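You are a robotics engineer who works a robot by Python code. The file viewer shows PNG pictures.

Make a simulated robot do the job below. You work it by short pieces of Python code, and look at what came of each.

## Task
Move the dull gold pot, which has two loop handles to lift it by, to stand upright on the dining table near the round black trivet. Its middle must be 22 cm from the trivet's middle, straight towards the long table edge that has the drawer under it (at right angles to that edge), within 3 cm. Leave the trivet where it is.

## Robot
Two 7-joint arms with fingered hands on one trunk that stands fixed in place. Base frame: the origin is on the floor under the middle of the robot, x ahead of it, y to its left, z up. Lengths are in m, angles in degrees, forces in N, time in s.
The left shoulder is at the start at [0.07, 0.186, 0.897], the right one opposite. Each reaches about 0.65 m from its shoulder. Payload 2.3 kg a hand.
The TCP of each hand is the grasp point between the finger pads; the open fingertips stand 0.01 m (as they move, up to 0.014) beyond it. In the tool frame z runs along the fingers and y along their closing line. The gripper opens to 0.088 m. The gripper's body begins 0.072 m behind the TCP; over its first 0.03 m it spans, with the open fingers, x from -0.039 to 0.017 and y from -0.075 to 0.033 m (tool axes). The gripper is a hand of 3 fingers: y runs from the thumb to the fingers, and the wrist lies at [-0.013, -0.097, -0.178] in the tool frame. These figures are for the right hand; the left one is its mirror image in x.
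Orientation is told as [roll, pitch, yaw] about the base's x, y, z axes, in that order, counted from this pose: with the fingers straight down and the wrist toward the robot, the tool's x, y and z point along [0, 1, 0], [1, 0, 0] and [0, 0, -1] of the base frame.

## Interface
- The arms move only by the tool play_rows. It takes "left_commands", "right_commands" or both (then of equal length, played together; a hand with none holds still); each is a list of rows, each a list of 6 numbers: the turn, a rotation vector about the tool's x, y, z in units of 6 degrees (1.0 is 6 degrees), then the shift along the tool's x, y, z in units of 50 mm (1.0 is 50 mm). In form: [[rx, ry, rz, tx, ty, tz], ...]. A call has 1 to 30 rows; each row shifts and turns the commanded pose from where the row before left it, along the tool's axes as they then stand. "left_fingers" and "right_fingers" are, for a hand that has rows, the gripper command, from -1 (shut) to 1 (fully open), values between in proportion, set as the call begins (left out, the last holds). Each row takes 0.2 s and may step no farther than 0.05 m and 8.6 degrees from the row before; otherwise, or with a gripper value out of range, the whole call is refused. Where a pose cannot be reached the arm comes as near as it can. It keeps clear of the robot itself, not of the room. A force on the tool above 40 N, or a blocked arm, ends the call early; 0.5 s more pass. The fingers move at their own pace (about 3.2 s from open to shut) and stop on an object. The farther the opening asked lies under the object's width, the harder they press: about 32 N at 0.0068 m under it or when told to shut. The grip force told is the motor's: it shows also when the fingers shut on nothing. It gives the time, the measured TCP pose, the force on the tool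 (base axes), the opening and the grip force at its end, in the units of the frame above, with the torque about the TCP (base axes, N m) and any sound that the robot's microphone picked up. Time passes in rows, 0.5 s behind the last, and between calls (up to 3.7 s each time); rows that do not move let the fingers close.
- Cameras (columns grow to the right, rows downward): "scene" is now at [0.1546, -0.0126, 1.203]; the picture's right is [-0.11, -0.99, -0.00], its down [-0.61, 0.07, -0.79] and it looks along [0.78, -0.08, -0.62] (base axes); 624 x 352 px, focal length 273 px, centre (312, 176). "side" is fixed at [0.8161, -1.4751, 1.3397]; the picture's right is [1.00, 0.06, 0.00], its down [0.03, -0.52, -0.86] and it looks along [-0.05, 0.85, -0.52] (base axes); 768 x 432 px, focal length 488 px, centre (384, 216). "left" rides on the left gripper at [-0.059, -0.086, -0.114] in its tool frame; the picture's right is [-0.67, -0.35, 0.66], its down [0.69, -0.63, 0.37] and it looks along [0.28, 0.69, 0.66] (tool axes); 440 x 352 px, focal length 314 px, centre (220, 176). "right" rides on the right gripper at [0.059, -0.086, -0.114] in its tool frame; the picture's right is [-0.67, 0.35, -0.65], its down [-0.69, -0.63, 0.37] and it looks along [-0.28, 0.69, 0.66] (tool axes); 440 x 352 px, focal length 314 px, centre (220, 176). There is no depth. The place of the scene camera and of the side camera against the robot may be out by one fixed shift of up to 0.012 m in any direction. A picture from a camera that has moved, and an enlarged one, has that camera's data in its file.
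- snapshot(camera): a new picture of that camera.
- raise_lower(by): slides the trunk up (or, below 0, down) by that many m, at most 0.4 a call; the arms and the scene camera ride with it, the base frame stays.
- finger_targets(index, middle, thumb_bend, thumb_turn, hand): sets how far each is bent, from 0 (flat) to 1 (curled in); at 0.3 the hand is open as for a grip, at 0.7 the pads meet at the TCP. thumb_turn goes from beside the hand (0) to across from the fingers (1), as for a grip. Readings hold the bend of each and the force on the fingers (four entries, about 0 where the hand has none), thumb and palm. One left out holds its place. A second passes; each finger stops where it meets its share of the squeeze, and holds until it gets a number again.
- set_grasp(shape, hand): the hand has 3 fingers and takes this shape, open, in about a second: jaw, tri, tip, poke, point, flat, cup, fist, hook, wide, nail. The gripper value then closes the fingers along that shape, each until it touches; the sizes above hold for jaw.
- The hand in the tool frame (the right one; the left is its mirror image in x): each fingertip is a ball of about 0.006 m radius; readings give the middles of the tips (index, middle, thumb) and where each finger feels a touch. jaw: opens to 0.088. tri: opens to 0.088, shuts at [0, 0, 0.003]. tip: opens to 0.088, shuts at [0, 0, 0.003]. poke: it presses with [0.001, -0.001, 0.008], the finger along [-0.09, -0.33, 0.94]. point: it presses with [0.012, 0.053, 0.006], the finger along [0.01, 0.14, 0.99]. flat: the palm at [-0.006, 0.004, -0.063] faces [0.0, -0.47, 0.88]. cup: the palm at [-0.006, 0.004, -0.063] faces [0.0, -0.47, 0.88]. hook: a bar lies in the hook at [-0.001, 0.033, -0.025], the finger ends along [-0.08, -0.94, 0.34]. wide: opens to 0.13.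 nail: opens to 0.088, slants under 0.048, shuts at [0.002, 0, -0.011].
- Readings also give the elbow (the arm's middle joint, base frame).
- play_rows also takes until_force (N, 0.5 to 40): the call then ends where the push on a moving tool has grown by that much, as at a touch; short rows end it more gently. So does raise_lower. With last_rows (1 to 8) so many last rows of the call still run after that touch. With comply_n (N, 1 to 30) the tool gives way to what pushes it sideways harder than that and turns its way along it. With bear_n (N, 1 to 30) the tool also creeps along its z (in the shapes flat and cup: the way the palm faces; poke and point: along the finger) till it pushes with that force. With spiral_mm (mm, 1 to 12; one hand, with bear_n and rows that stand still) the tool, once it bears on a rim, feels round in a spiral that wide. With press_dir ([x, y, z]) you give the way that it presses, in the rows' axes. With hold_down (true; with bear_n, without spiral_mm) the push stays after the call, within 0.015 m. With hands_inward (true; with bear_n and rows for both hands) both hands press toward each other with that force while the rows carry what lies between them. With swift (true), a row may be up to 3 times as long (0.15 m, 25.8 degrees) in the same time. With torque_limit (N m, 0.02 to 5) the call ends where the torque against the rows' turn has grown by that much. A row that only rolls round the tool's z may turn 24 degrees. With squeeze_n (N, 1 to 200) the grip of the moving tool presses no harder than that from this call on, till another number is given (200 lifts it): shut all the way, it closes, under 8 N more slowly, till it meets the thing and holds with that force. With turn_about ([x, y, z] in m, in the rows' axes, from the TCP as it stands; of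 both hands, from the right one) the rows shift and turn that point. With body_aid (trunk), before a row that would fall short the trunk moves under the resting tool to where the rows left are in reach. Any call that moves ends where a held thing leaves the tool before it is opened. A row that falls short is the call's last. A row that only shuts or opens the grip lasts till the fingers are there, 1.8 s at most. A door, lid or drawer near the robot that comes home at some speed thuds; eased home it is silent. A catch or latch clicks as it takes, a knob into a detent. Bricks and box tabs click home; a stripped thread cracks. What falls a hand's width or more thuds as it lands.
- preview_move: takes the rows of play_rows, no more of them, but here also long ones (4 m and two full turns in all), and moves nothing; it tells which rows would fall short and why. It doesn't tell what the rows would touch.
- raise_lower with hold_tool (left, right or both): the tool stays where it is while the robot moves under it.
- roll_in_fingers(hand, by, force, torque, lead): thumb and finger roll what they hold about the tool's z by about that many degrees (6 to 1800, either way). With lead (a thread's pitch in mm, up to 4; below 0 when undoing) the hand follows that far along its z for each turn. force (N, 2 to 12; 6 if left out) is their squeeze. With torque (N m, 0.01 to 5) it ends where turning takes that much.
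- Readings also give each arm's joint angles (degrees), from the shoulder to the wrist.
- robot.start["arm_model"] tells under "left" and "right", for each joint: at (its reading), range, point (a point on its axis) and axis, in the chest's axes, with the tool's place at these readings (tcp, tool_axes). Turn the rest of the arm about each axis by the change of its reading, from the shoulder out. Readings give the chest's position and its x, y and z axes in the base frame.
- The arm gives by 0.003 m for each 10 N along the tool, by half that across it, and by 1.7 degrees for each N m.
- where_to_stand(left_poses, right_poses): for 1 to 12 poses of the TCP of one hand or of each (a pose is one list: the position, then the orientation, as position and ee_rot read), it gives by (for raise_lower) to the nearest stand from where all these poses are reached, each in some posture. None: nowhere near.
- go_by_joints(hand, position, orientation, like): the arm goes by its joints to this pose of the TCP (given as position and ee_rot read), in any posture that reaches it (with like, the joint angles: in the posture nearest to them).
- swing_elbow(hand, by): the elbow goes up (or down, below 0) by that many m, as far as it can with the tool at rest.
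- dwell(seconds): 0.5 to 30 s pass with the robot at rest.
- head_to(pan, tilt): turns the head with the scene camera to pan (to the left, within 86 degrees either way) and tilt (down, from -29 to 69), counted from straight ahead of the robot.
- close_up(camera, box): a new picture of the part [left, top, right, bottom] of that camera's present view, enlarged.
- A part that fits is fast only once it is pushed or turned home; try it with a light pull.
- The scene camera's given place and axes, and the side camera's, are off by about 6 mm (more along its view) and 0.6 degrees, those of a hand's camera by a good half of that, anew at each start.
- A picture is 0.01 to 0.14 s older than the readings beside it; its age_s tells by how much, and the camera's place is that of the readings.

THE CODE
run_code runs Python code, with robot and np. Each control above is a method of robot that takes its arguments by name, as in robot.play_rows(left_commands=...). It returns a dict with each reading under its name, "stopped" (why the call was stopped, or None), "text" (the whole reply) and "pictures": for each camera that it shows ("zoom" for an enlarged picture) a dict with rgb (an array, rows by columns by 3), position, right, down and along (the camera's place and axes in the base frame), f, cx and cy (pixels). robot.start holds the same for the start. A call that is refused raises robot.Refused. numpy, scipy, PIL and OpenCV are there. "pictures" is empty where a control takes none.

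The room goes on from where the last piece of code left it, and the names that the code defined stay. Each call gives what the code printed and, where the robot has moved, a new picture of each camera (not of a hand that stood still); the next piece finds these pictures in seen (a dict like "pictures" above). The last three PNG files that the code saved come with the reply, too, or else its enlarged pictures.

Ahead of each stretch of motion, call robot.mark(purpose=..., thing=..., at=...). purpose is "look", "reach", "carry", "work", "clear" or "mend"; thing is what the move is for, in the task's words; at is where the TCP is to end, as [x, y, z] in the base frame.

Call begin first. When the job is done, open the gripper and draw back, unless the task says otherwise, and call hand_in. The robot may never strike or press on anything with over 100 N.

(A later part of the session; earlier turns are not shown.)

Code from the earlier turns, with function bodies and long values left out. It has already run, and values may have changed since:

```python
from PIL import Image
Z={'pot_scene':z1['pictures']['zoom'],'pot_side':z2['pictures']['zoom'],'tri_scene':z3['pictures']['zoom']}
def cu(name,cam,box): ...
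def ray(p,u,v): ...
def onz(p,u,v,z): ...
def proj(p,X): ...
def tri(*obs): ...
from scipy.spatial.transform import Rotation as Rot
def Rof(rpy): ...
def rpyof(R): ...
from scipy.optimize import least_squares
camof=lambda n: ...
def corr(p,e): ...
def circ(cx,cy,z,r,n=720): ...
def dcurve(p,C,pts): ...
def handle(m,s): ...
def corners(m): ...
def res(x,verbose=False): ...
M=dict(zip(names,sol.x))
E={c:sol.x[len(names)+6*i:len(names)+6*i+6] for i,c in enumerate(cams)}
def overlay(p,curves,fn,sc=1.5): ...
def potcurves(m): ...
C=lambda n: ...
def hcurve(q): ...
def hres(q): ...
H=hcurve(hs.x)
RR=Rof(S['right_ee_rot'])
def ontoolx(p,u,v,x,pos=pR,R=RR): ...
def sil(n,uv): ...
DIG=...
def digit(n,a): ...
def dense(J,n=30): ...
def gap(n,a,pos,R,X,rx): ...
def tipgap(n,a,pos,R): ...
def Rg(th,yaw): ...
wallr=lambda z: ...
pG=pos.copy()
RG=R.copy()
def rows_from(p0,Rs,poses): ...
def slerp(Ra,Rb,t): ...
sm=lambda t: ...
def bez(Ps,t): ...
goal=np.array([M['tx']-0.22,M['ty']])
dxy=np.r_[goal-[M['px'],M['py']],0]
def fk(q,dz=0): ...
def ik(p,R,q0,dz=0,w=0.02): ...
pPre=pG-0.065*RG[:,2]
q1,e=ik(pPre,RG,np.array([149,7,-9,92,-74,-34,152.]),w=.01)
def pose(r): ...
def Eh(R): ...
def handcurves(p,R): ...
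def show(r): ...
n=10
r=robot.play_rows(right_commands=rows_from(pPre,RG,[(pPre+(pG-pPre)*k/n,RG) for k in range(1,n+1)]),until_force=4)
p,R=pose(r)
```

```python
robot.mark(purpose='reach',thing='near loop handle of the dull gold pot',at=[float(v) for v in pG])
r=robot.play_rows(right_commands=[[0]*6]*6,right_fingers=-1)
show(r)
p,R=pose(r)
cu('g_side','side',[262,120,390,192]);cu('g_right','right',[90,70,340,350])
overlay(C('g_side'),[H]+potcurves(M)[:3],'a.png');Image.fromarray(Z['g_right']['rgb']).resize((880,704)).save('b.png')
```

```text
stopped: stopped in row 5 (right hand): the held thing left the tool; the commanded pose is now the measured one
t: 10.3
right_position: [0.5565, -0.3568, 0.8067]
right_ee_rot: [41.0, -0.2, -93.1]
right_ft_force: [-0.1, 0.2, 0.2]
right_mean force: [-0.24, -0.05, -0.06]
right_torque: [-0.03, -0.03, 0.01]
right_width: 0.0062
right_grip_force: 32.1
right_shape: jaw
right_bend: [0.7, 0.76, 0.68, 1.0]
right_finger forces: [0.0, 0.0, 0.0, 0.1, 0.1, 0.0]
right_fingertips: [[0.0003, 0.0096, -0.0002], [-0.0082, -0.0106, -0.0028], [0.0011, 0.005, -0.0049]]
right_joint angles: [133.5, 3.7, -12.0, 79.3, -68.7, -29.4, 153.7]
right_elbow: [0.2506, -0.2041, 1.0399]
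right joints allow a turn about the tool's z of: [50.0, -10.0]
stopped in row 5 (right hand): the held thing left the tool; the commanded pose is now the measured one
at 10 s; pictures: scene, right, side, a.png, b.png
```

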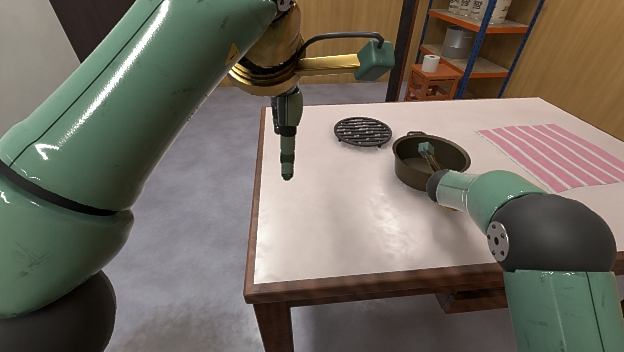

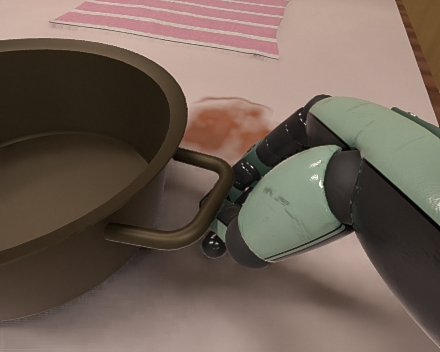

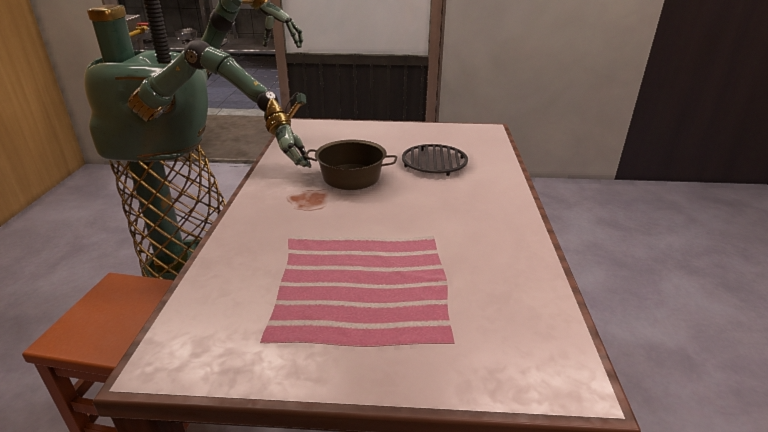

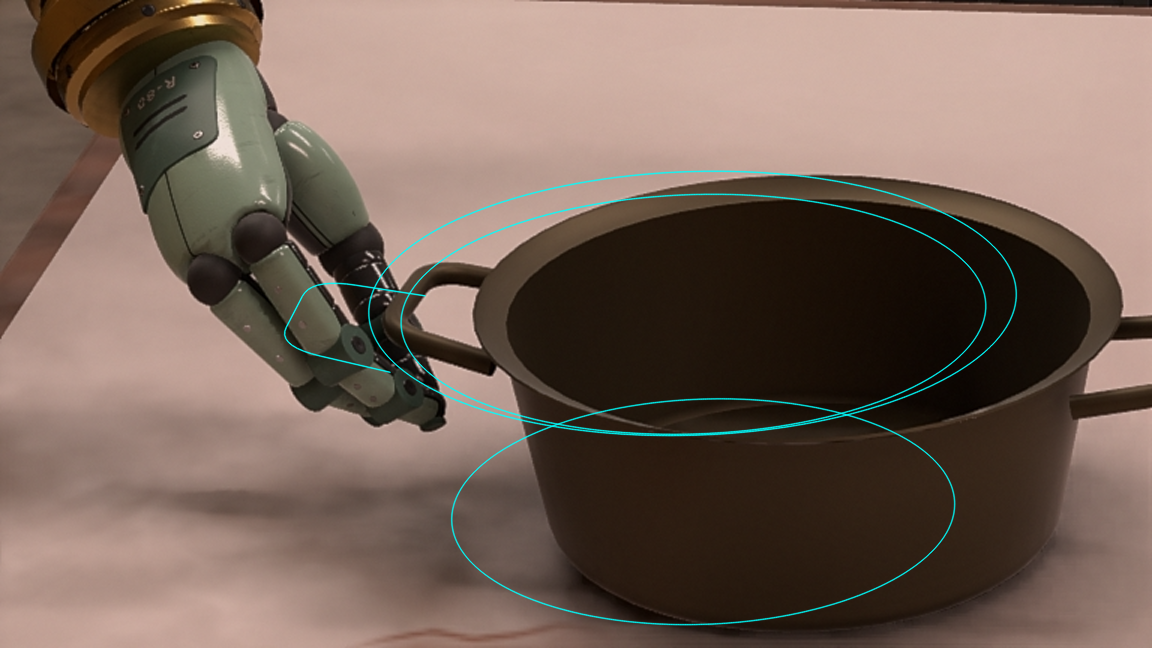

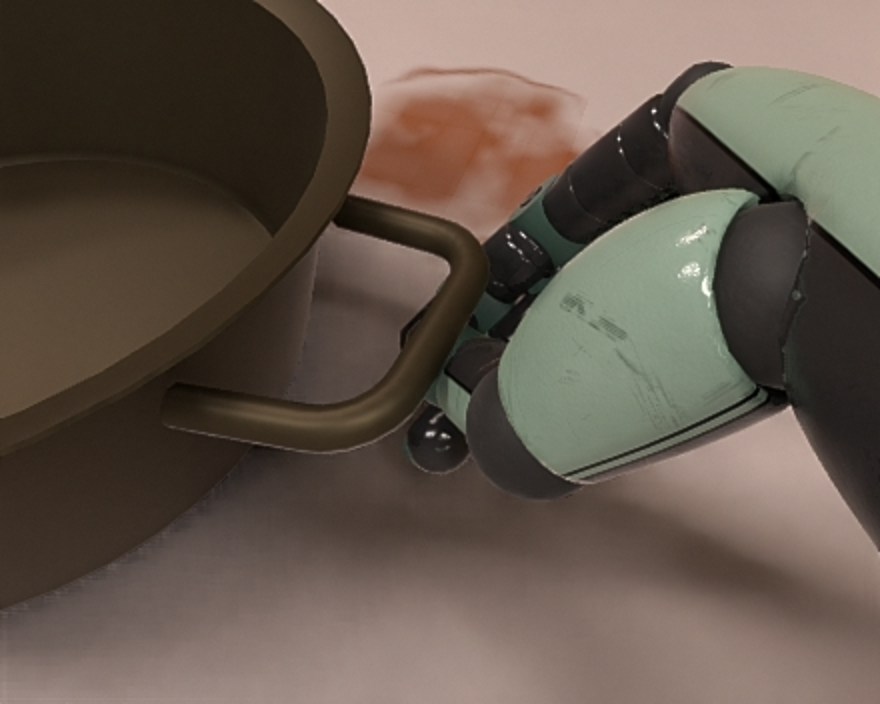

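```python
cu('g_side','side',[290,120,418,192]);cu('t_side','side',[380,115,520,185]);cu('g_scene','scene',[375,120,489,200])
Hl=H-[M['px'],M['py'],M['h']]
Hl2=Hl*[-1,-1,1]
LOC={'rim':circ(0,0,M['pz']-M['h'],M['pr'],240),'rin':circ(0,0,M['pzi']-M['h'],M['pri'],240),'bot':circ(0,0,.003,M['pb'],240),'h1':Hl,'h2':Hl2}
def placed(s):
    Rr=Rot.from_euler('xyz',s[3:6],degrees=True)
    return {k:Rr.apply(v)+s[:3] for k,v in LOC.items()}
hc=corr(seen['right'],Eh(R))
def f(q):
    W=placed(np.array([q[0],q[1],M['h'],0,0,q[2]]))
    gs=dict(C('g_side'));gs['cx']+=28*6
    return np.r_[dcurve(gs,W['rim'],np.array([(473,315),(560,222),(800,175),(1000,205),(1122,300),(1050,393),(800,444),(600,416)])/1.5),dcurve(gs,W['h1'],np.array([(450,273),(398,310),(450,350),(485,363)])/1.5),dcurve(gs,W['h2'],np.array([(1140,327),(1080,406),(1140,399)])/1.5)]
s=least_squares(f,[.663,-.36,-8],x_scale=[.001,.001,1]);print(s.x,s.fun.round(1))
sP=np.array([s.x[0],s.x[1],M['h'],0,0,s.x[2]])
TR=circ(M['tx'],M['ty'],M['tz'],M['tr'])
overlay(C('t_side'),list(placed(sP).values())+[TR],'a.png');overlay(C('g_scene'),list(placed(sP).values())+[TR],'b.png');overlay(hc,list(placed(sP).values()),'c.png',2.5)
```

```text
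[ 0.6625 -0.3592 -5.6873] [ 0.4  0.7  0.6 -2.6  0.2  3.6  1.8 -1.1  0.5  1.3 -1.8  0.2  0.9 -1.2 -0.6]
at 10 s; pictures: a.png, b.png, c.png
```

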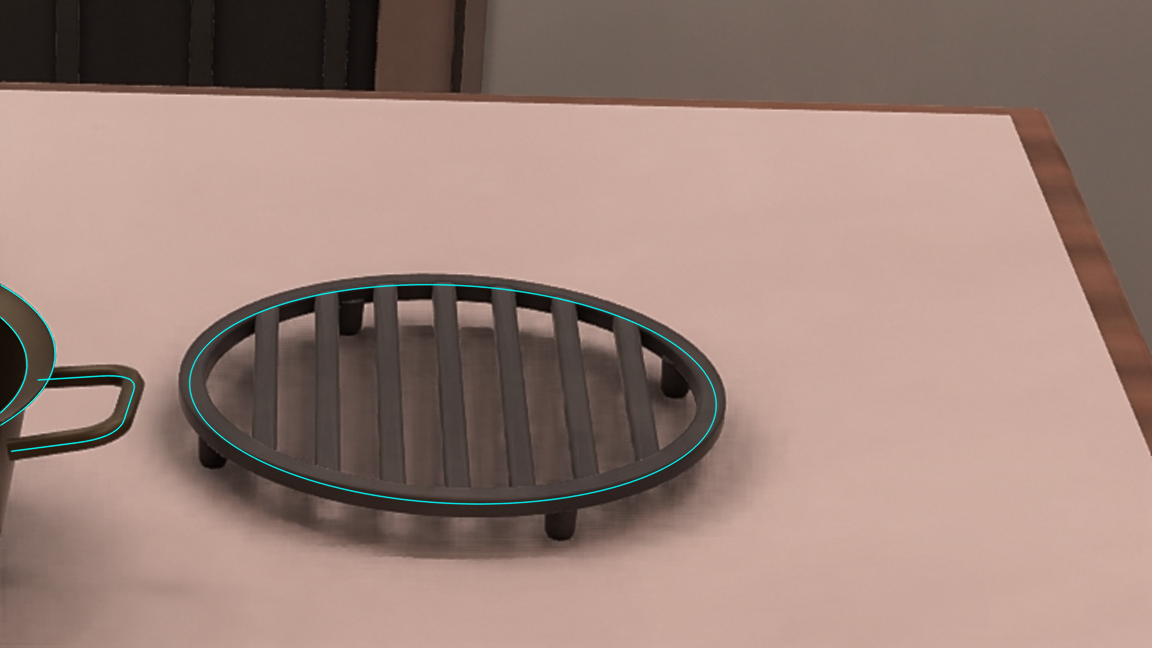

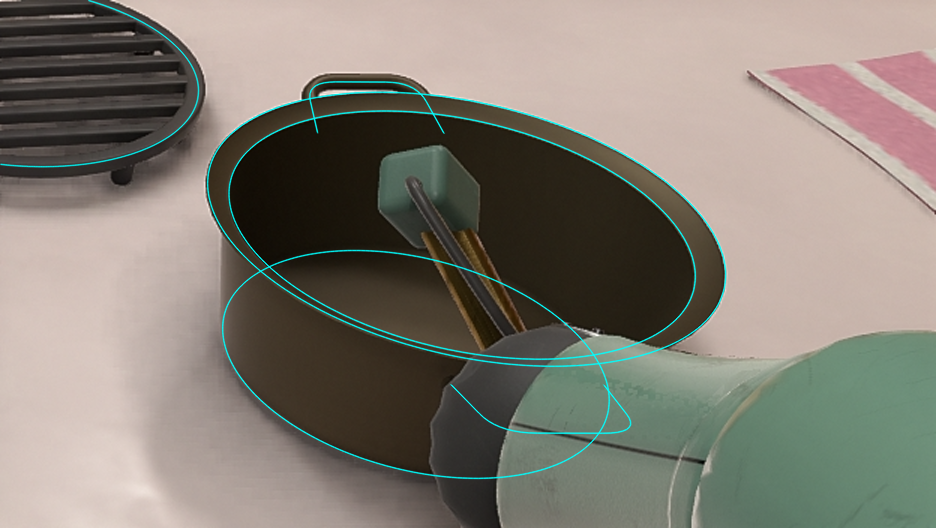

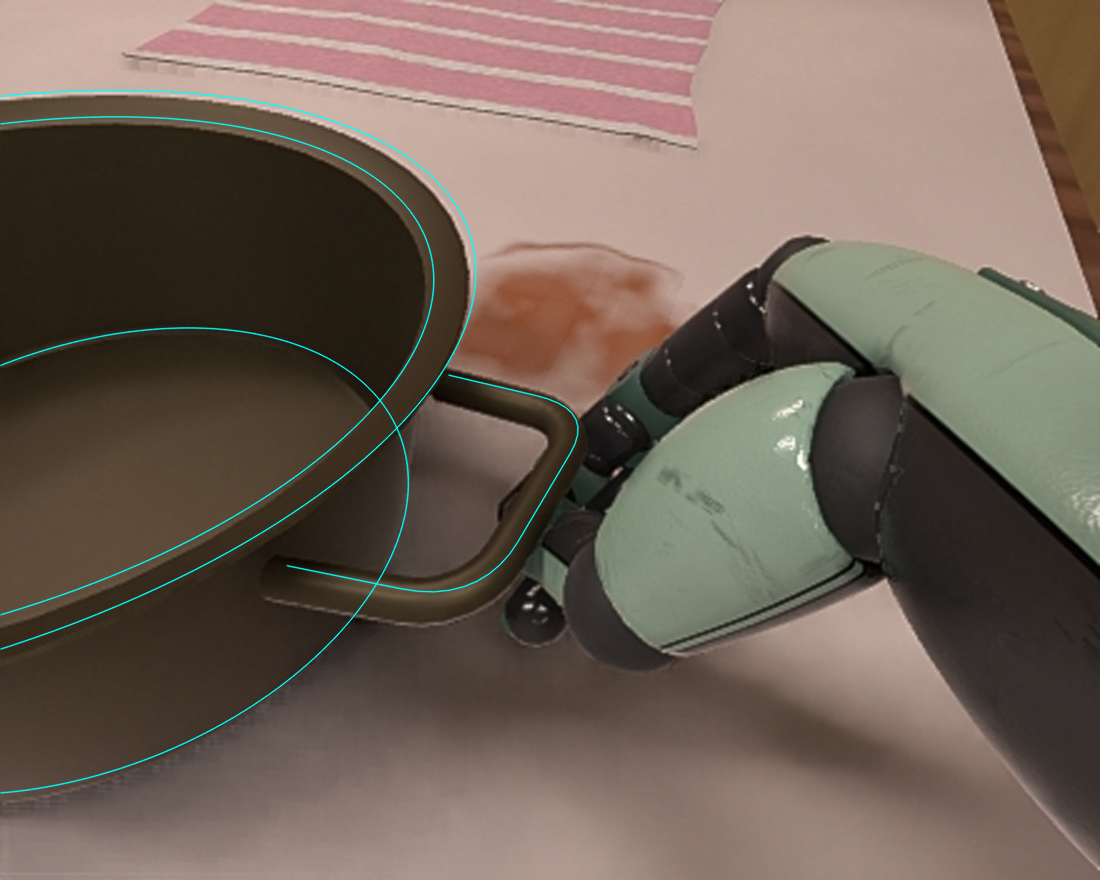

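```python
p0,Rc=pose(r);qc=np.array(r['right_joint angles'])
W=placed(sP);Hd=dense(W['h1'],10);RIM=W['rim'];RIN=W['rin']
Rp=Rot.from_euler('z',sP[5],degrees=True).as_matrix()
pw=lambda u,v,z:Rp@[u,v,0]+[sP[0],sP[1],z]
def ang(n,w):
    y=(w/2+.0058) if n!='thumb' else -(w/2+.0064)
    A=np.arange(0,40,.1);return A[np.argmin([abs(digit(n,a)[0][-1,1]-y) for a in A])]
RJ=Rof([0,-19,sP[5]])
wI=0.018
A_={w:{n:ang(n,w) for n in DIG} for w in(wI,0.002)}
tt=lambda w:digit('thumb',A_[w]['thumb'])[0][-1]
pIn=pw(-0.0858,0,0.801)-RJ@tt(wI)
pJ=pw(-0.0840,0,0.801)-RJ@tt(0.002)
pAb=pw(-0.108,0,0.852)-RJ@tt(wI)
print(pAb,pIn,pJ,tt(wI),tt(.002))
def clr(p,R,w):return {n:[round(float(gap(n,A_[w][n],p,R,X,rx)[0])*1000,1) for X,rx in((Hd,.00325),(RIM,0),(RIN,0))] for n in DIG}
for t in np.linspace(0,1,6):print('in',clr(pAb+(pIn-pAb)*t,RJ,wI))
print('shut',clr(pJ,RJ,.002))
n=20
poses=[]
for k in range(1,n+1):
    t=k/n;s_=0.5*t+0.5*sm(t)
    tr_=np.clip((t-.1)/.9,0,1)
    poses.append((bez([p0,p0+[-0.05,0,0.02],pAb+[-0.025,0,0.04],pAb],s_),slerp(Rc,RJ,0.3*tr_+0.7*sm(tr_))))
q=qc
for p_,R_ in poses:
    q,e=ik(p_,R_,q);print(p_.round(3),min(min(v) for v in clr(p_,R_,wI).values()),q.round(0),round(e,1))
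rows2=rows_from(p0,Rc,poses);print(np.linalg.norm(np.array(rows2)[:,:3],axis=1).max()*6)
dxy=np.r_[goal-sP[:2],0];print(dxy)
print(robot.preview_move(right_commands=rows_from(p0,Rc,poses+[(pIn,RJ),(pJ,RJ),(pJ+[0,0,.035],RJ),(pJ+dxy+[0,0,.035],RJ),(pJ+dxy,RJ),(pAb+dxy,RJ),(pAb+dxy+[-.08,0,.06],RJ)]))['text'])
```

```text
[ 0.5678 -0.3498  0.862 ] [ 0.5899 -0.352   0.811 ] [ 0.5845 -0.3515  0.8073] [ 0.     -0.0154  0.0053] [ 0.     -0.0074  0.0042]
in {'index': [32.8, 18.4, 20.1], 'middle': [31.5, 19.1, 21.1], 'thumb': [11.5, 15.5, 24.7]}
in {'index': [25.4, 12.8, 10.9], 'middle': [23.5, 13.0, 11.6], 'thumb': [4.4, 7.6, 16.7]}
in {'index': [19.8, 12.7, 5.8], 'middle': [17.1, 12.4, 5.7], 'thumb': [3.2, 5.6, 12.1]}
in {'index': [17.9, 13.6, 7.0], 'middle': [14.4, 17.8, 8.6], 'thumb': [3.1, 5.5, 11.8]}
in {'index': [17.7, 15.8, 8.2], 'middle': [16.7, 26.2, 17.0], 'thumb': [2.1, 4.8, 11.0]}
in {'index': [18.1, 17.6, 10.5], 'middle': [23.0, 33.2, 24.6], 'thumb': [1.5, 5.3, 11.3]}
shut {'index': [11.2, 7.5, -0.1], 'middle': [15.8, 23.4, 14.4], 'thumb': [-1.7, 7.5, 12.7]}
[ 0.552 -0.357  0.809] -1.0 [134.   4. -12.  79. -68. -30. 153.] 0.0
[ 0.548 -0.357  0.811] 0.6 [135.   4. -12.  81. -69. -29. 154.] 0.0
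[ 0.543 -0.357  0.815] 1.4 [137.   3. -13.  84. -71. -27. 154.] 0.0
[ 0.539 -0.356  0.819] 1.5 [139.   2. -15.  87. -73. -25. 154.] 0.0
[ 0.536 -0.356  0.824] 0.2 [140.   2. -16.  89. -76. -22. 154.] 0.0
[ 0.533 -0.356  0.83 ] -1.1 [142.   1. -18.  91. -80. -18. 153.] 0.0
[ 0.532 -0.355  0.837] 1.4 [143.   0. -20.  93. -85. -15. 153.] 0.0
[ 0.532 -0.355  0.844] 6.5 [145.   0. -22.  93. -91. -11. 153.] 0.0
[ 0.532 -0.354  0.85 ] 12.5 [146.   2. -21.  93. -99.  -9. 153.] 0.0
[ 0.534 -0.353  0.857] 16.9 [ 148.    4.  -21.   93. -105.   -7.  150.] 0.0
[ 0.537 -0.353  0.863] 20.1 [ 148.    6.  -21.   91. -109.   -4.  146.] 0.0
[ 0.54  -0.352  0.867] 22.2 [ 148.    7.  -22.   89. -113.   -0.  143.] 0.0
[ 0.544 -0.351  0.871] 23.5 [ 148.    8.  -22.   86. -116.    4.  140.] 0.0
[ 0.548 -0.351  0.873] 23.9 [ 147.    9.  -23.   83. -119.    8.  136.] 0.0
[ 0.552 -0.351  0.874] 23.4 [ 146.   11.  -23.   79. -122.   12.  134.] 0.0
[ 0.556 -0.35   0.873] 21.9 [ 144.   12.  -23.   76. -125.   15.  131.] 0.0
[ 0.56  -0.35   0.871] 19.7 [ 143.   13.  -22.   73. -127.   18.  129.] 0.0
[ 0.563 -0.35   0.868] 17.0 [ 141.   14.  -22.   69. -128.   21.  127.] 0.0
[ 0.566 -0.35   0.865] 14.2 [ 140.   15.  -22.   67. -129.   23.  125.] 0.0
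[ 0.568 -0.35   0.862] 11.5 [ 139.   15.  -21.   65. -130.   24.  124.] 0.0
6.713027679974862
[-0.0044  0.1062  0.    ]
every row is in reach
right fingertips at the last pose, as now bent (base frame): [[0.491, -0.244, 0.923], [0.471, -0.251, 0.921], [0.485, -0.243, 0.928]]
at 10 s; pictures: scene, side
```

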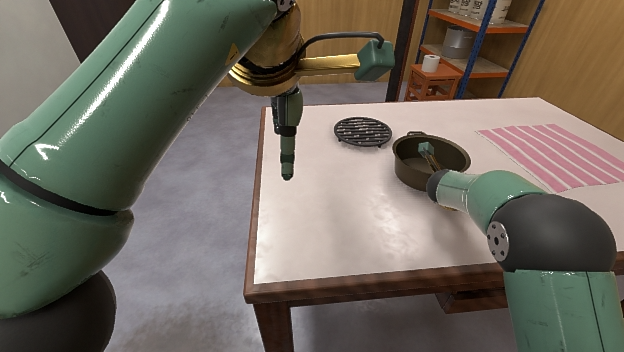

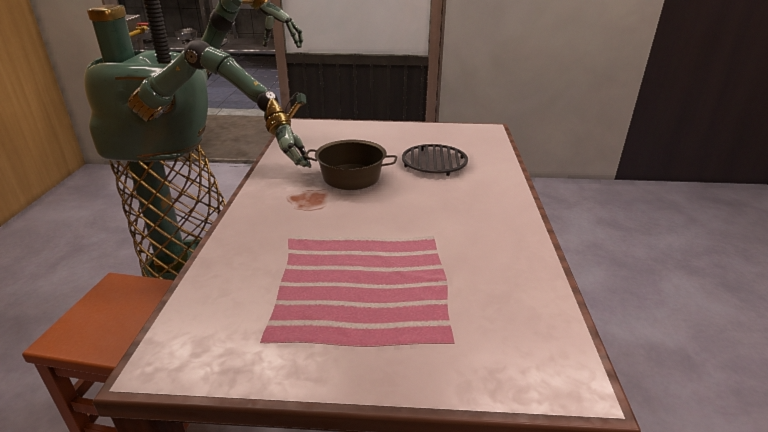

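```python
n=18;poses=[]
for k in range(1,n+1):
    t=k/n;s_=0.5*t+0.5*sm(t)
    tr_=np.clip((t-.12)/.88,0,1)
    poses.append((bez([p0,p0+[-0.078,0,0.015],pAb+[-0.03,0,0.04],pAb],s_),slerp(Rc,RJ,0.3*tr_+0.7*sm(tr_))))
cl=[min(min(v) for v in clr(p_,R_,wI).values()) for p_,R_ in poses];print(cl)
rows2=rows_from(p0,Rc,poses)
pv=robot.preview_move(right_commands=rows2)['text'];print(pv)
if pv.startswith('every') and min(cl[1:])>3:
    robot.mark(purpose='mend',thing='near loop handle of the dull gold pot',at=[float(v) for v in pAb])
    r=robot.play_rows(right_commands=rows2,right_fingers=-0.59)
    show(r);p,R=pose(r)
    cu('g_side','side',[262,110,390,182]);cu('g_right','right',[90,70,340,350])
    tipsW=np.array(r['right_fingertips'])@R.T+p
    print((tipsW-[sP[0],sP[1],0])@Rp)
    overlay(C('g_side'),list(placed(sP).values()),'a.png');overlay(corr(Z['g_right'],Eh(R)),list(placed(sP).values())+[tipsW],'b.png',2)
```

```text
[1.2, 5.2, 9.0, 10.4, 11.0, 12.2, 13.9, 16.6, 20.2, 24.4, 27.0, 26.7, 25.4, 23.4, 20.7, 17.6, 14.4, 11.5]
every row is in reach
right fingertips at the last pose, as now bent (base frame): [[0.576, -0.35, 0.863], [0.556, -0.357, 0.861], [0.57, -0.349, 0.868]]
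stopped: None
t: 14.5
right_position: [0.5668, -0.3512, 0.8627]
right_ee_rot: [0.3, -18.8, -5.6]
right_ft_force: [0.2, 0.2, 0.0]
right_torque: [-0.01, 0.04, 0.03]
right_width: 0.0181
right_grip_force: 0.1
right_shape: jaw
right_bend: [0.62, 0.62, 0.63, 1.0]
right_finger forces: [0.0, 0.1, 0.0, 0.1, 0.0, 0.1]
right_fingertips: [[0.0049, 0.0153, 0.0032], [-0.0092, 0.0152, 0.0029], [0.0001, -0.015, 0.0029]]
right_joint angles: [140.4, 17.3, -18.1, 66.8, -135.8, 22.3, 126.1]
right_elbow: [0.2267, -0.2621, 1.0494]
right joints allow a turn about the tool's z of: [30.0, -30.0]
[[-0.0806  0.0034  0.8646]
 [-0.0807 -0.0107  0.8648]
 [-0.1093 -0.0014  0.8551]]
at 15 s; pictures: scene, right, side, a.png, b.png
```

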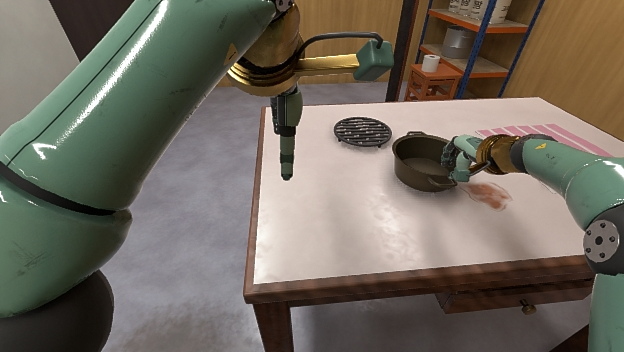

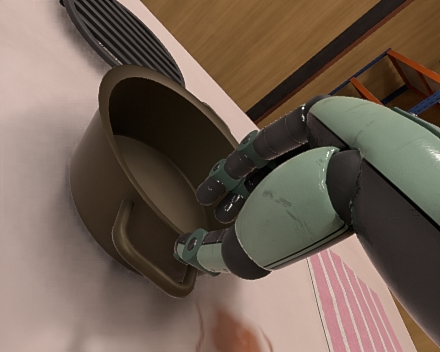

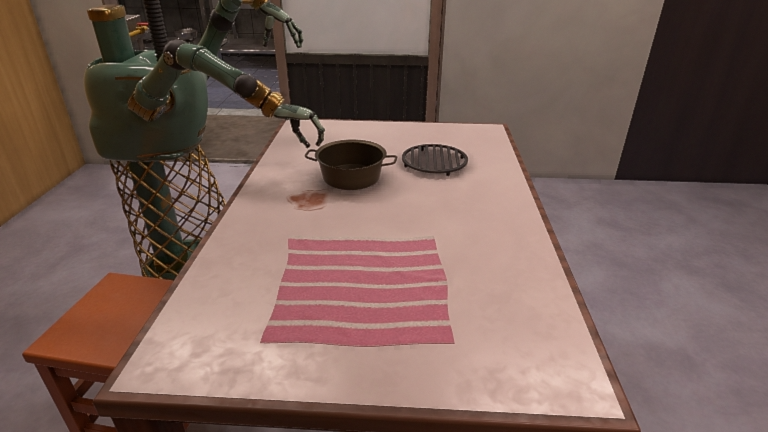

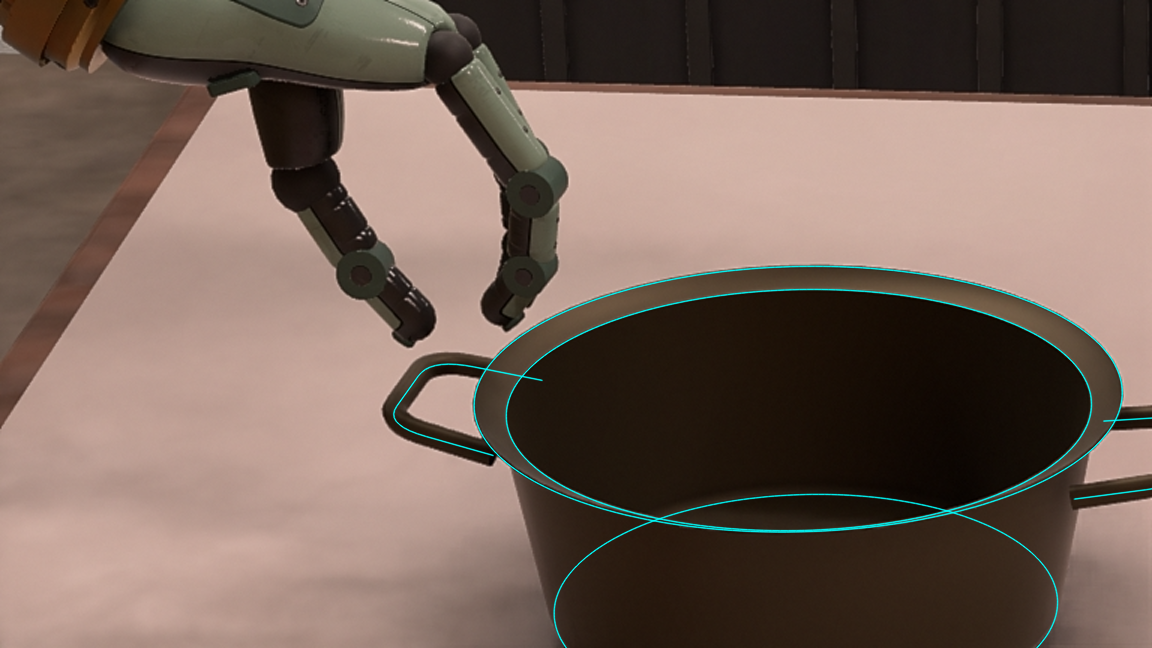

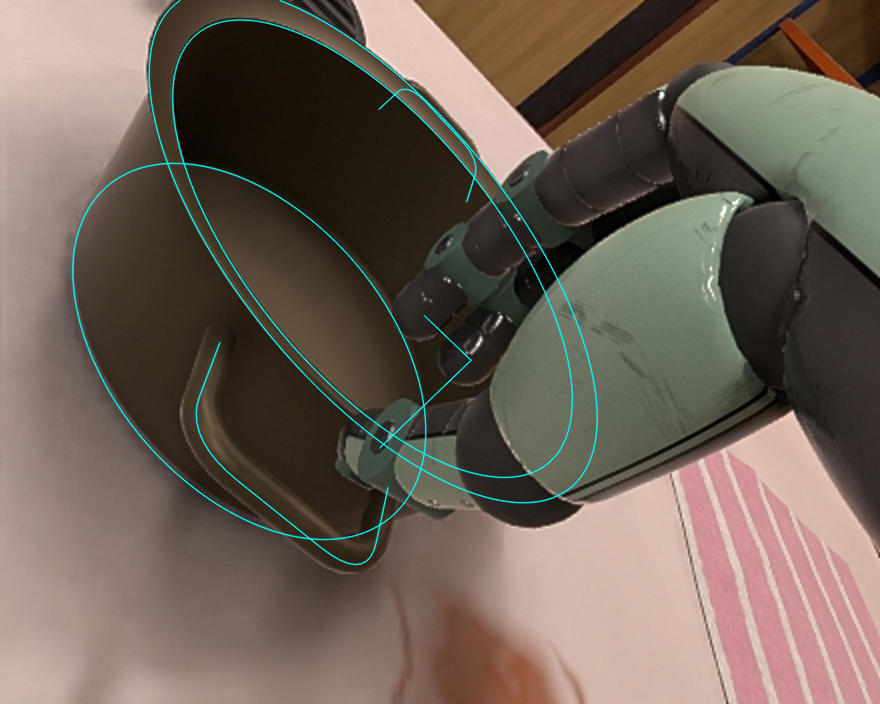

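```python
gs=C('g_side')
print(proj(gs,tipsW)*1.5)
for nm,uv,x in[('ttip',(411,317),0),('tIP',(360,275),-.008),('tMCP',(304,182),0),('tbase',(297,100),0),('mMCP',(447,55),-.012),('mPIP',(529,194),-.018),('mDIP',(523,277),-.016),('mtip',(503,306),-.009)]:
    a=ontoolx(gs,uv[0]/1.5,uv[1]/1.5,x,p,R);print(nm,a,(R@a+p-[sP[0],sP[1],0])@Rp)
cu('g2_side','side',[285,112,349,172]);cu('g_scene','scene',[415,128,500,198])
```

```text
[[514.6499 283.4072]
 [500.3003 302.4455]
 [411.985  315.2455]]
ttip [ 0.     -0.0154  0.0033] [-0.1096 -0.0015  0.8546]
tIP [-0.008  -0.0209 -0.0145] [-0.1205 -0.0096  0.8697]
tMCP [ 0.     -0.029  -0.0416] [-0.1369 -0.0018  0.8927]
tbase [ 0.     -0.0211 -0.0639] [-0.1366 -0.0019  0.9163]
mMCP [-0.012   0.0298 -0.0675] [-0.0895 -0.0138  0.9361]
mPIP [-0.018   0.039  -0.0269] [-0.0678 -0.0196  0.9007]
mDIP [-0.016   0.0272 -0.0045] [-0.0717 -0.0175  0.8757]
mtip [-0.009   0.0154  0.0041] [-0.0801 -0.0105  0.8637]
at 15 s; pictures: 054_zoom.png, 055_zoom.png
```

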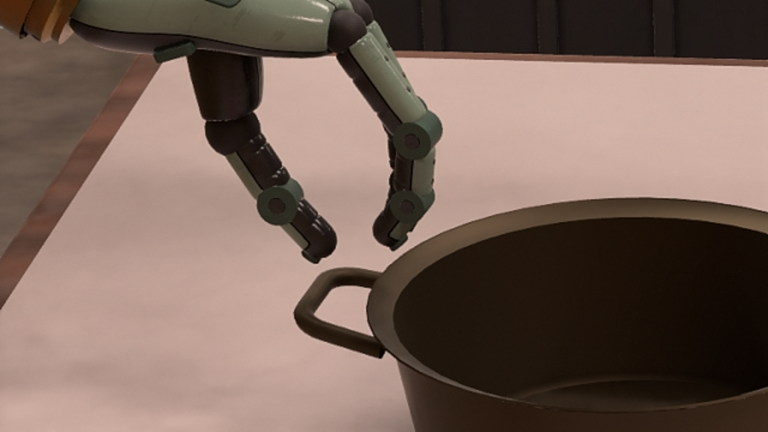

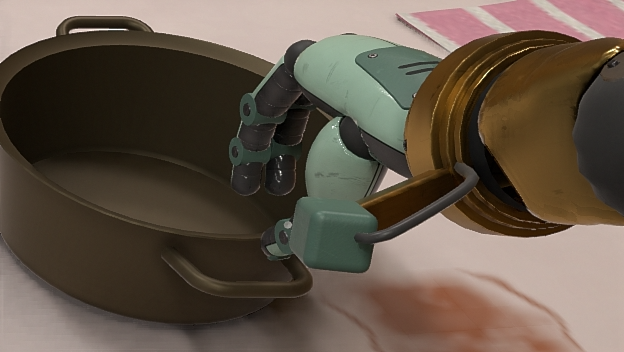

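```python
RK=Rof([0,-12,sP[5]]);tI=np.array([0,-.015,.003])
t0=pAb+RJ@tI;t1=pw(-0.0872,0.001,0.8112)
n=10;poses=[]
for k in range(1,n+1):
    Rk=slerp(RJ,RK,min(1,k/5));poses.append((t0+(t1-t0)*k/n-Rk@tI,Rk))
pIn=poses[-1][0];pJ=pw(-0.086,0.001,0.8112)-RK@[0,-.008,.003]
pv=robot.preview_move(right_commands=rows_from(pAb,RJ,poses+[(pJ,RK),(pJ+[0,0,.035],RK),(pJ+dxy+[0,0,.035],RK),(pJ+dxy,RK)]))['text'];print(pv,pIn,pJ)
if pv.startswith('every'):
    robot.mark(purpose='reach',thing='near loop handle of the dull gold pot',at=[float(v) for v in pJ])
    r=robot.play_rows(right_commands=rows_from(pAb,RJ,poses),until_force=4)
    show(r);p,R=pose(r)
    cu('g_side','side',[275,115,403,187])
    tipsW=np.array(r['right_fingertips'])@R.T+p
    print((tipsW-[sP[0],sP[1],0])@Rp)
    overlay(C('g_side'),list(placed(sP).values()),'a.png')
```

```text
every row is in reach
right fingertips at the last pose, as now bent (base frame): [[0.595, -0.241, 0.815], [0.593, -0.255, 0.815], [0.565, -0.243, 0.809]] [ 0.5898 -0.351   0.8173] [ 0.5842 -0.3504  0.8158]
stopped: None
t: 17.6
right_position: [0.5891, -0.3505, 0.8165]
right_ee_rot: [0.2, -11.9, -5.7]
right_ft_force: [0.7, -1.0, 1.0]
right_torque: [-0.01, 0.01, -0.02]
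right_width: 0.0176
right_grip_force: 0.1
right_shape: jaw
right_bend: [0.62, 0.62, 0.63, 1.0]
right_finger forces: [0.1, 0.0, 0.1, 0.1, 0.6, 0.0]
right_fingertips: [[0.0049, 0.0153, 0.0032], [-0.0092, 0.0152, 0.0029], [0.0001, -0.015, 0.0029]]
right_touch: [-, -, [0.0013, -0.0332, -0.0244]]
right_joint angles: [123.4, 14.8, -23.9, 46.8, -135.7, 33.8, 137.4]
right_elbow: [0.2626, -0.2548, 1.0018]
right joints allow a turn about the tool's z of: [20.0, -10.0]
[[-0.0583  0.0063  0.8165]
 [-0.0585 -0.0078  0.8168]
 [-0.088   0.0015  0.8106]]
at 18 s; pictures: scene, right, side, a.png
```

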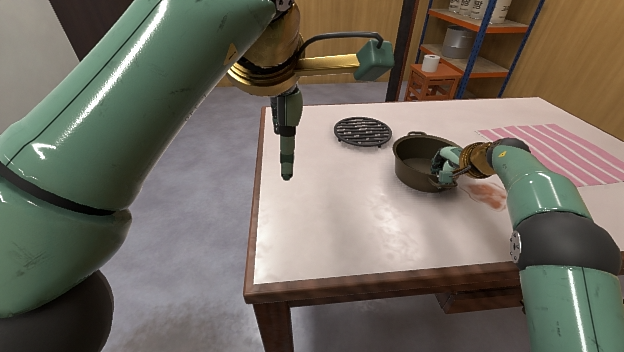

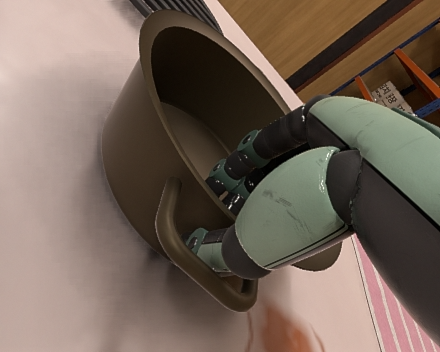

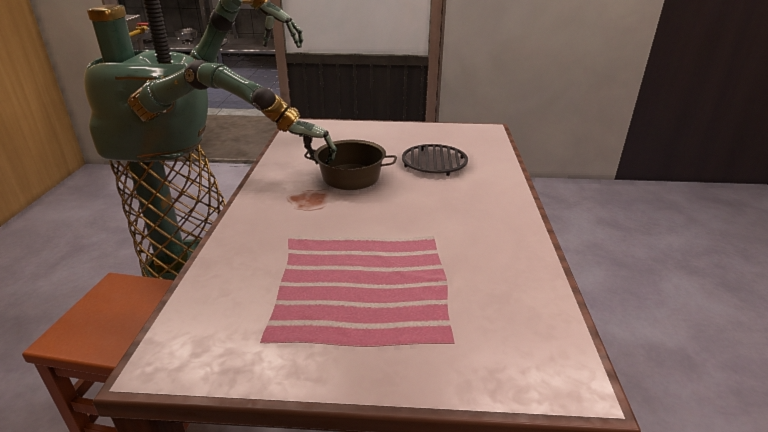

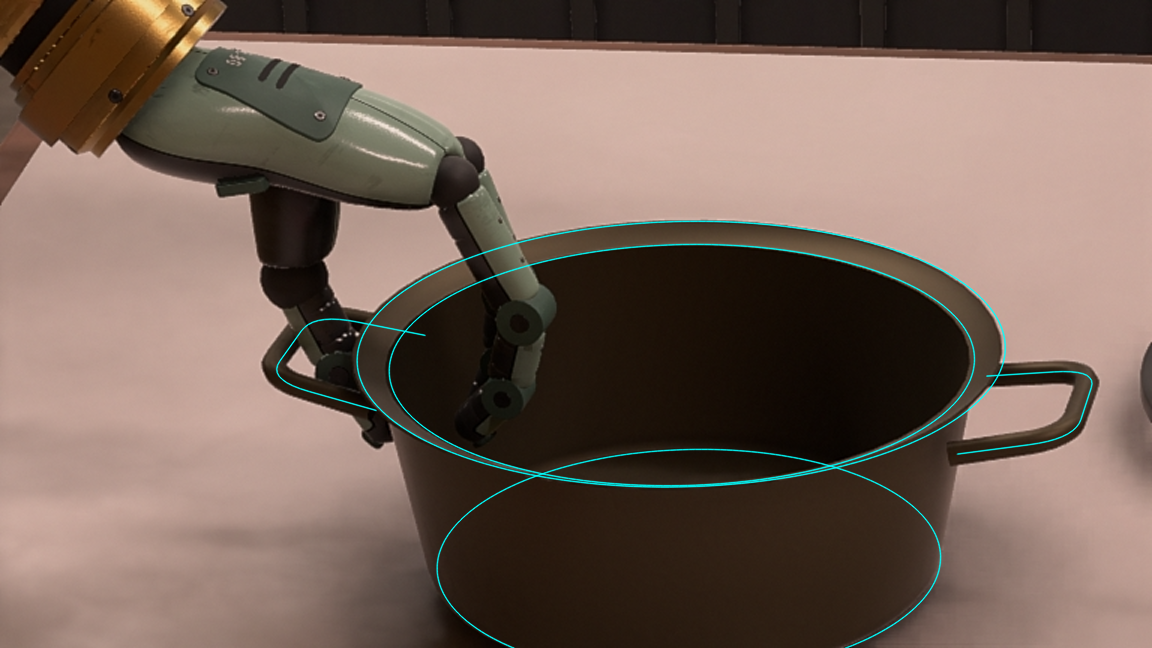

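```python
pJ=pIn+Rp@[-0.003,0,0.0015]
robot.mark(purpose='reach',thing='near loop handle of the dull gold pot',at=[float(v) for v in pJ])
r=robot.play_rows(right_commands=rows_from(pIn,RK,[(pIn+(pJ-pIn)*k/2,RK) for k in(1,2)])+[[0]*6]*4,right_fingers=-1)
show(r);p,R=pose(r)
cu('g_side','side',[275,122,403,194])
overlay(C('g_side'),list(placed(sP).values()),'a.png')
```

```text
stopped: None
t: 19.0
right_position: [0.5858, -0.3514, 0.8162]
right_ee_rot: [0.1, -11.9, -5.6]
right_ft_force: [-0.8, 0.1, 0.5]
right_mean force: [0.08, 0.01, 0.46]
right_torque: [0.01, -0.03, -0.01]
right_width: 0.0001
right_grip_force: 31.9
right_shape: jaw
right_bend: [0.7, 0.7, 0.71, 1.0]
right_finger forces: [20.2, 11.2, 0.0, 0.0, 31.1, 0.0]
right_fingertips: [[0.0045, 0.0053, 0.003], [-0.0112, 0.0055, 0.0029], [-0.0015, -0.005, 0.0029]]
right_touch: [[0.0054, 0.0009, 0.0036], [-0.011, 0.0035, 0.003], [0.0002, -0.002, 0.0017]]
right_joint angles: [125.0, 14.8, -23.6, 49.5, -135.4, 32.8, 135.9]
right_elbow: [0.2606, -0.2543, 1.0066]
right joints allow a turn about the tool's z of: [20.0, -20.0]
at 19 s; pictures: scene, right, side, a.png
```

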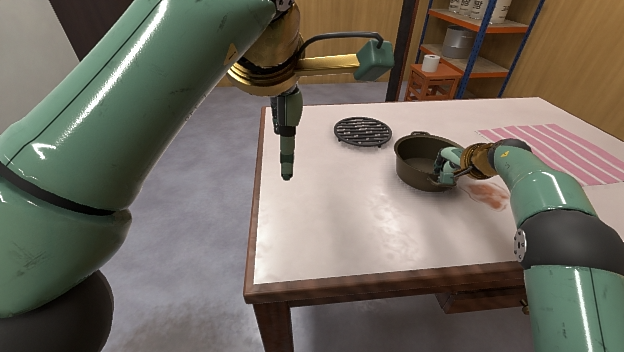

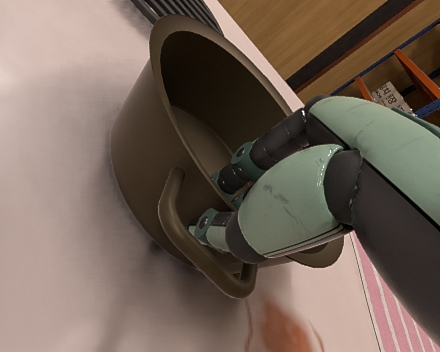

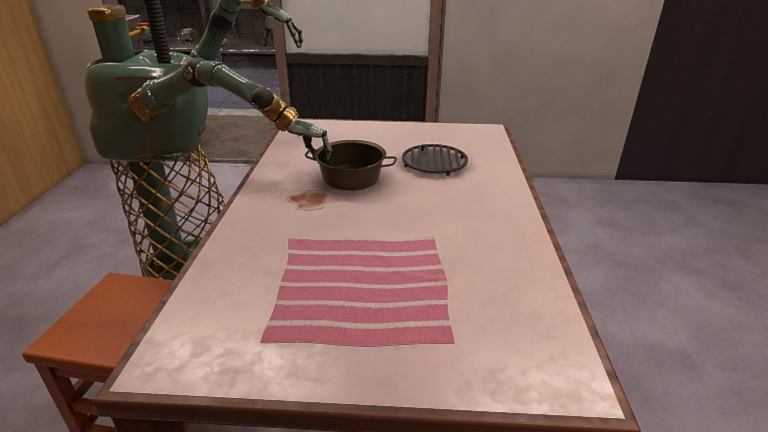

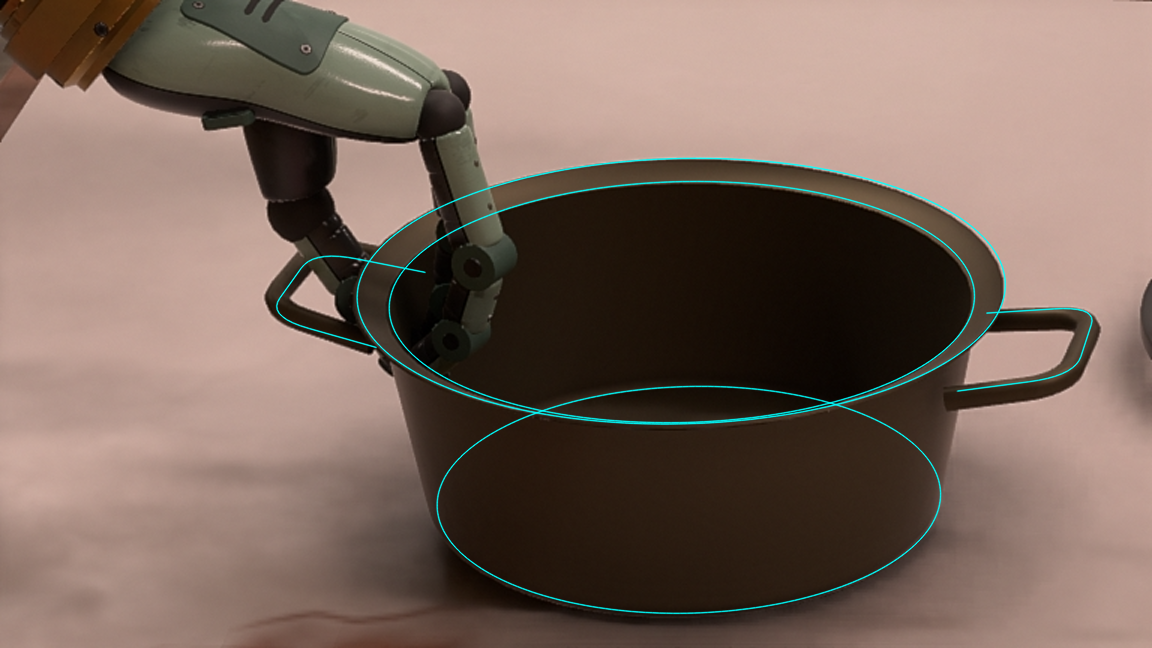

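```python
RL=Rof([0,-16,sP[5]]);pL=pJ+[0,0,.035]
robot.mark(purpose='carry',thing='dull gold pot',at=[float(v) for v in pJ+dxy])
n=7
r=robot.play_rows(right_commands=rows_from(pJ,RK,[(pJ+(pL-pJ)*sm(k/n),slerp(RK,RL,sm(min(1,k/5)))) for k in range(1,n+1)]))
show(r);p,R=pose(r)
cu('g_side','side',[280,118,408,190]);cu('g_scene','scene',[375,110,500,195])
```

```text
stopped: None
t: 20.7
right_position: [0.585, -0.3494, 0.853]
right_ee_rot: [-0.1, -15.8, -5.5]
right_ft_force: [0.0, -0.2, -2.4]
right_torque: [0.03, 0.09, -0.01]
right_width: 0.0001
right_grip_force: 32.0
right_shape: jaw
right_bend: [0.7, 0.7, 0.71, 1.0]
right_finger forces: [17.8, 10.1, 0.0, 0.0, 33.1, 0.0]
right_fingertips: [[0.0045, 0.0053, 0.003], [-0.008, 0.0058, 0.0041], [0.0, -0.0038, 0.0018]]
right_touch: [[0.0056, 0.0032, 0.003], [-0.0082, 0.0025, 0.0033], [0.0018, -0.0011, 0.002]]
right_joint angles: [130.9, 13.9, -24.1, 53.2, -133.9, 31.4, 133.7]
right_elbow: [0.2492, -0.2506, 1.0285]
right joints allow a turn about the tool's z of: [30.0, -20.0]
at 21 s; pictures: scene, right, side, 064_zoom.png, 065_zoom.png
```

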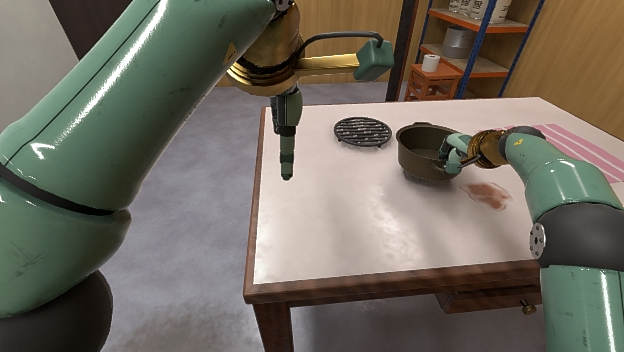

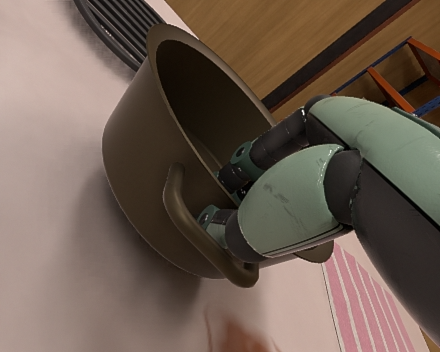

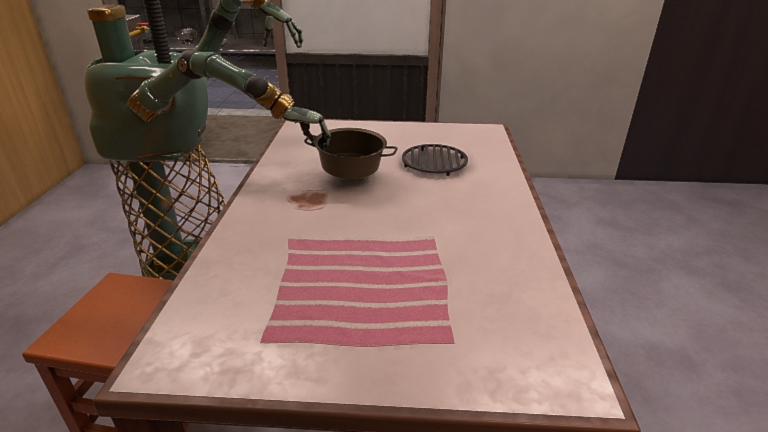

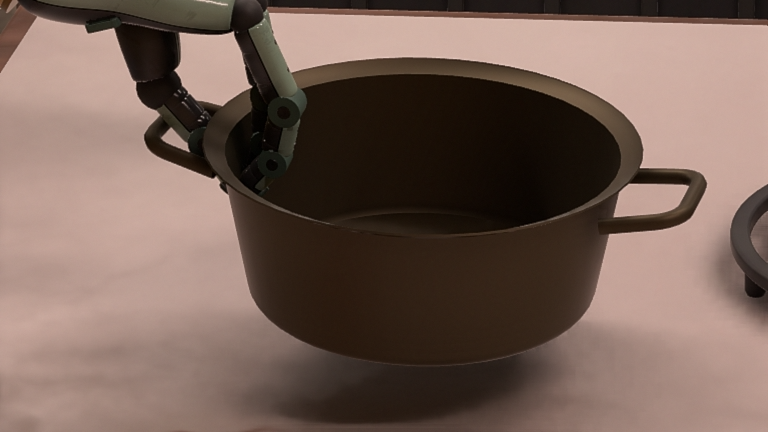

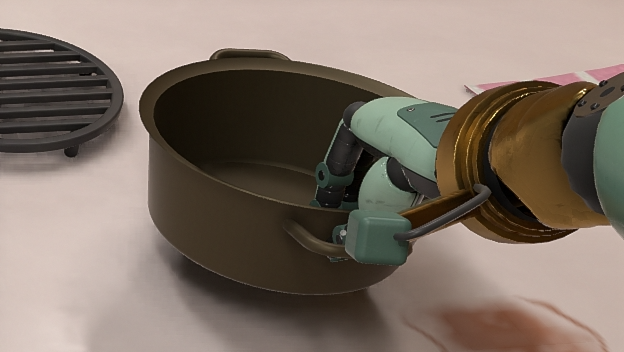

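```python
def f(s):
    W=placed(s);a=C('g_side');b=C('g_scene')
    return np.r_[dcurve(a,W['rim'],[(203,145),(225,103),(320,65),(410,57),(500,65),(590,92),(643,152),(600,203),(520,228),(430,236),(340,229),(260,203)]),
      dcurve(a,W['rin'],[(224,150),(320,82),(410,73),(500,82),(621,157)]),
      dcurve(a,W['h2'],[(640,176),(680,177),(697,190),(670,219),(610,226)]),dcurve(a,W['h1'],[(153,138),(175,156),(205,168)]),
      dcurve(a,W['bot'],[(300,340),(360,360),(430,366),(500,358),(560,334)])/2,
      dcurve(b,W['rim'],[(139,106),(160,75),(210,61),(270,59),(340,70),(400,90)]),
      dcurve(b,W['bot'],[(170,245),(230,281),(300,294),(350,291)])/2,dcurve(b,W['h1'],[(291,227),(315,246)])]
s=least_squares(f,sP+[0,0,.03,0,3,0],x_scale=[.001]*3+[1]*3,loss='soft_l1');sL=s.x;print(sL,s.fun.round(1))
overlay(C('g_side'),list(placed(sL).values()),'a.png');overlay(C('g_scene'),list(placed(sL).values())+[TR],'b.png')
print('lowest',placed(sL)['bot'][:,2].min()-.003)
RpL=Rot.from_euler('xyz',sL[3:],degrees=True).as_matrix()
Rd=Rot.from_euler('z',sL[5],degrees=True).as_matrix()@RpL.T
pD=np.r_[goal,M['h']]+Rd@(p-sL[:3]);RD=Rd@R
print(pD,rpyof(RD))
```

```text
[ 0.6605 -0.3606  0.8042  0.3806  2.5997 -9.6827] [ 0.1  0.6  0.7  0.3 -0.3  0.3  0.9  0.2 -0.5  0.   1.3 -0.4  0.4  0.8  0.  -0.9  0.1 -0.  -0.8  0.2 -1.5 -0.3 -1.6 -0.2  0.8 -0.1  0.6  0.6  0.2
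 -0.5 -0.1  0.1 -1.  -0.2  0.3  0.8  0.2  1.2  0.1 -0.4  0.3 -0.1]
lowest 0.8009194819154808
[ 0.5806 -0.2412  0.8167] [ -0.6997 -18.3641  -5.3152]
at 21 s; pictures: a.png, b.png
```

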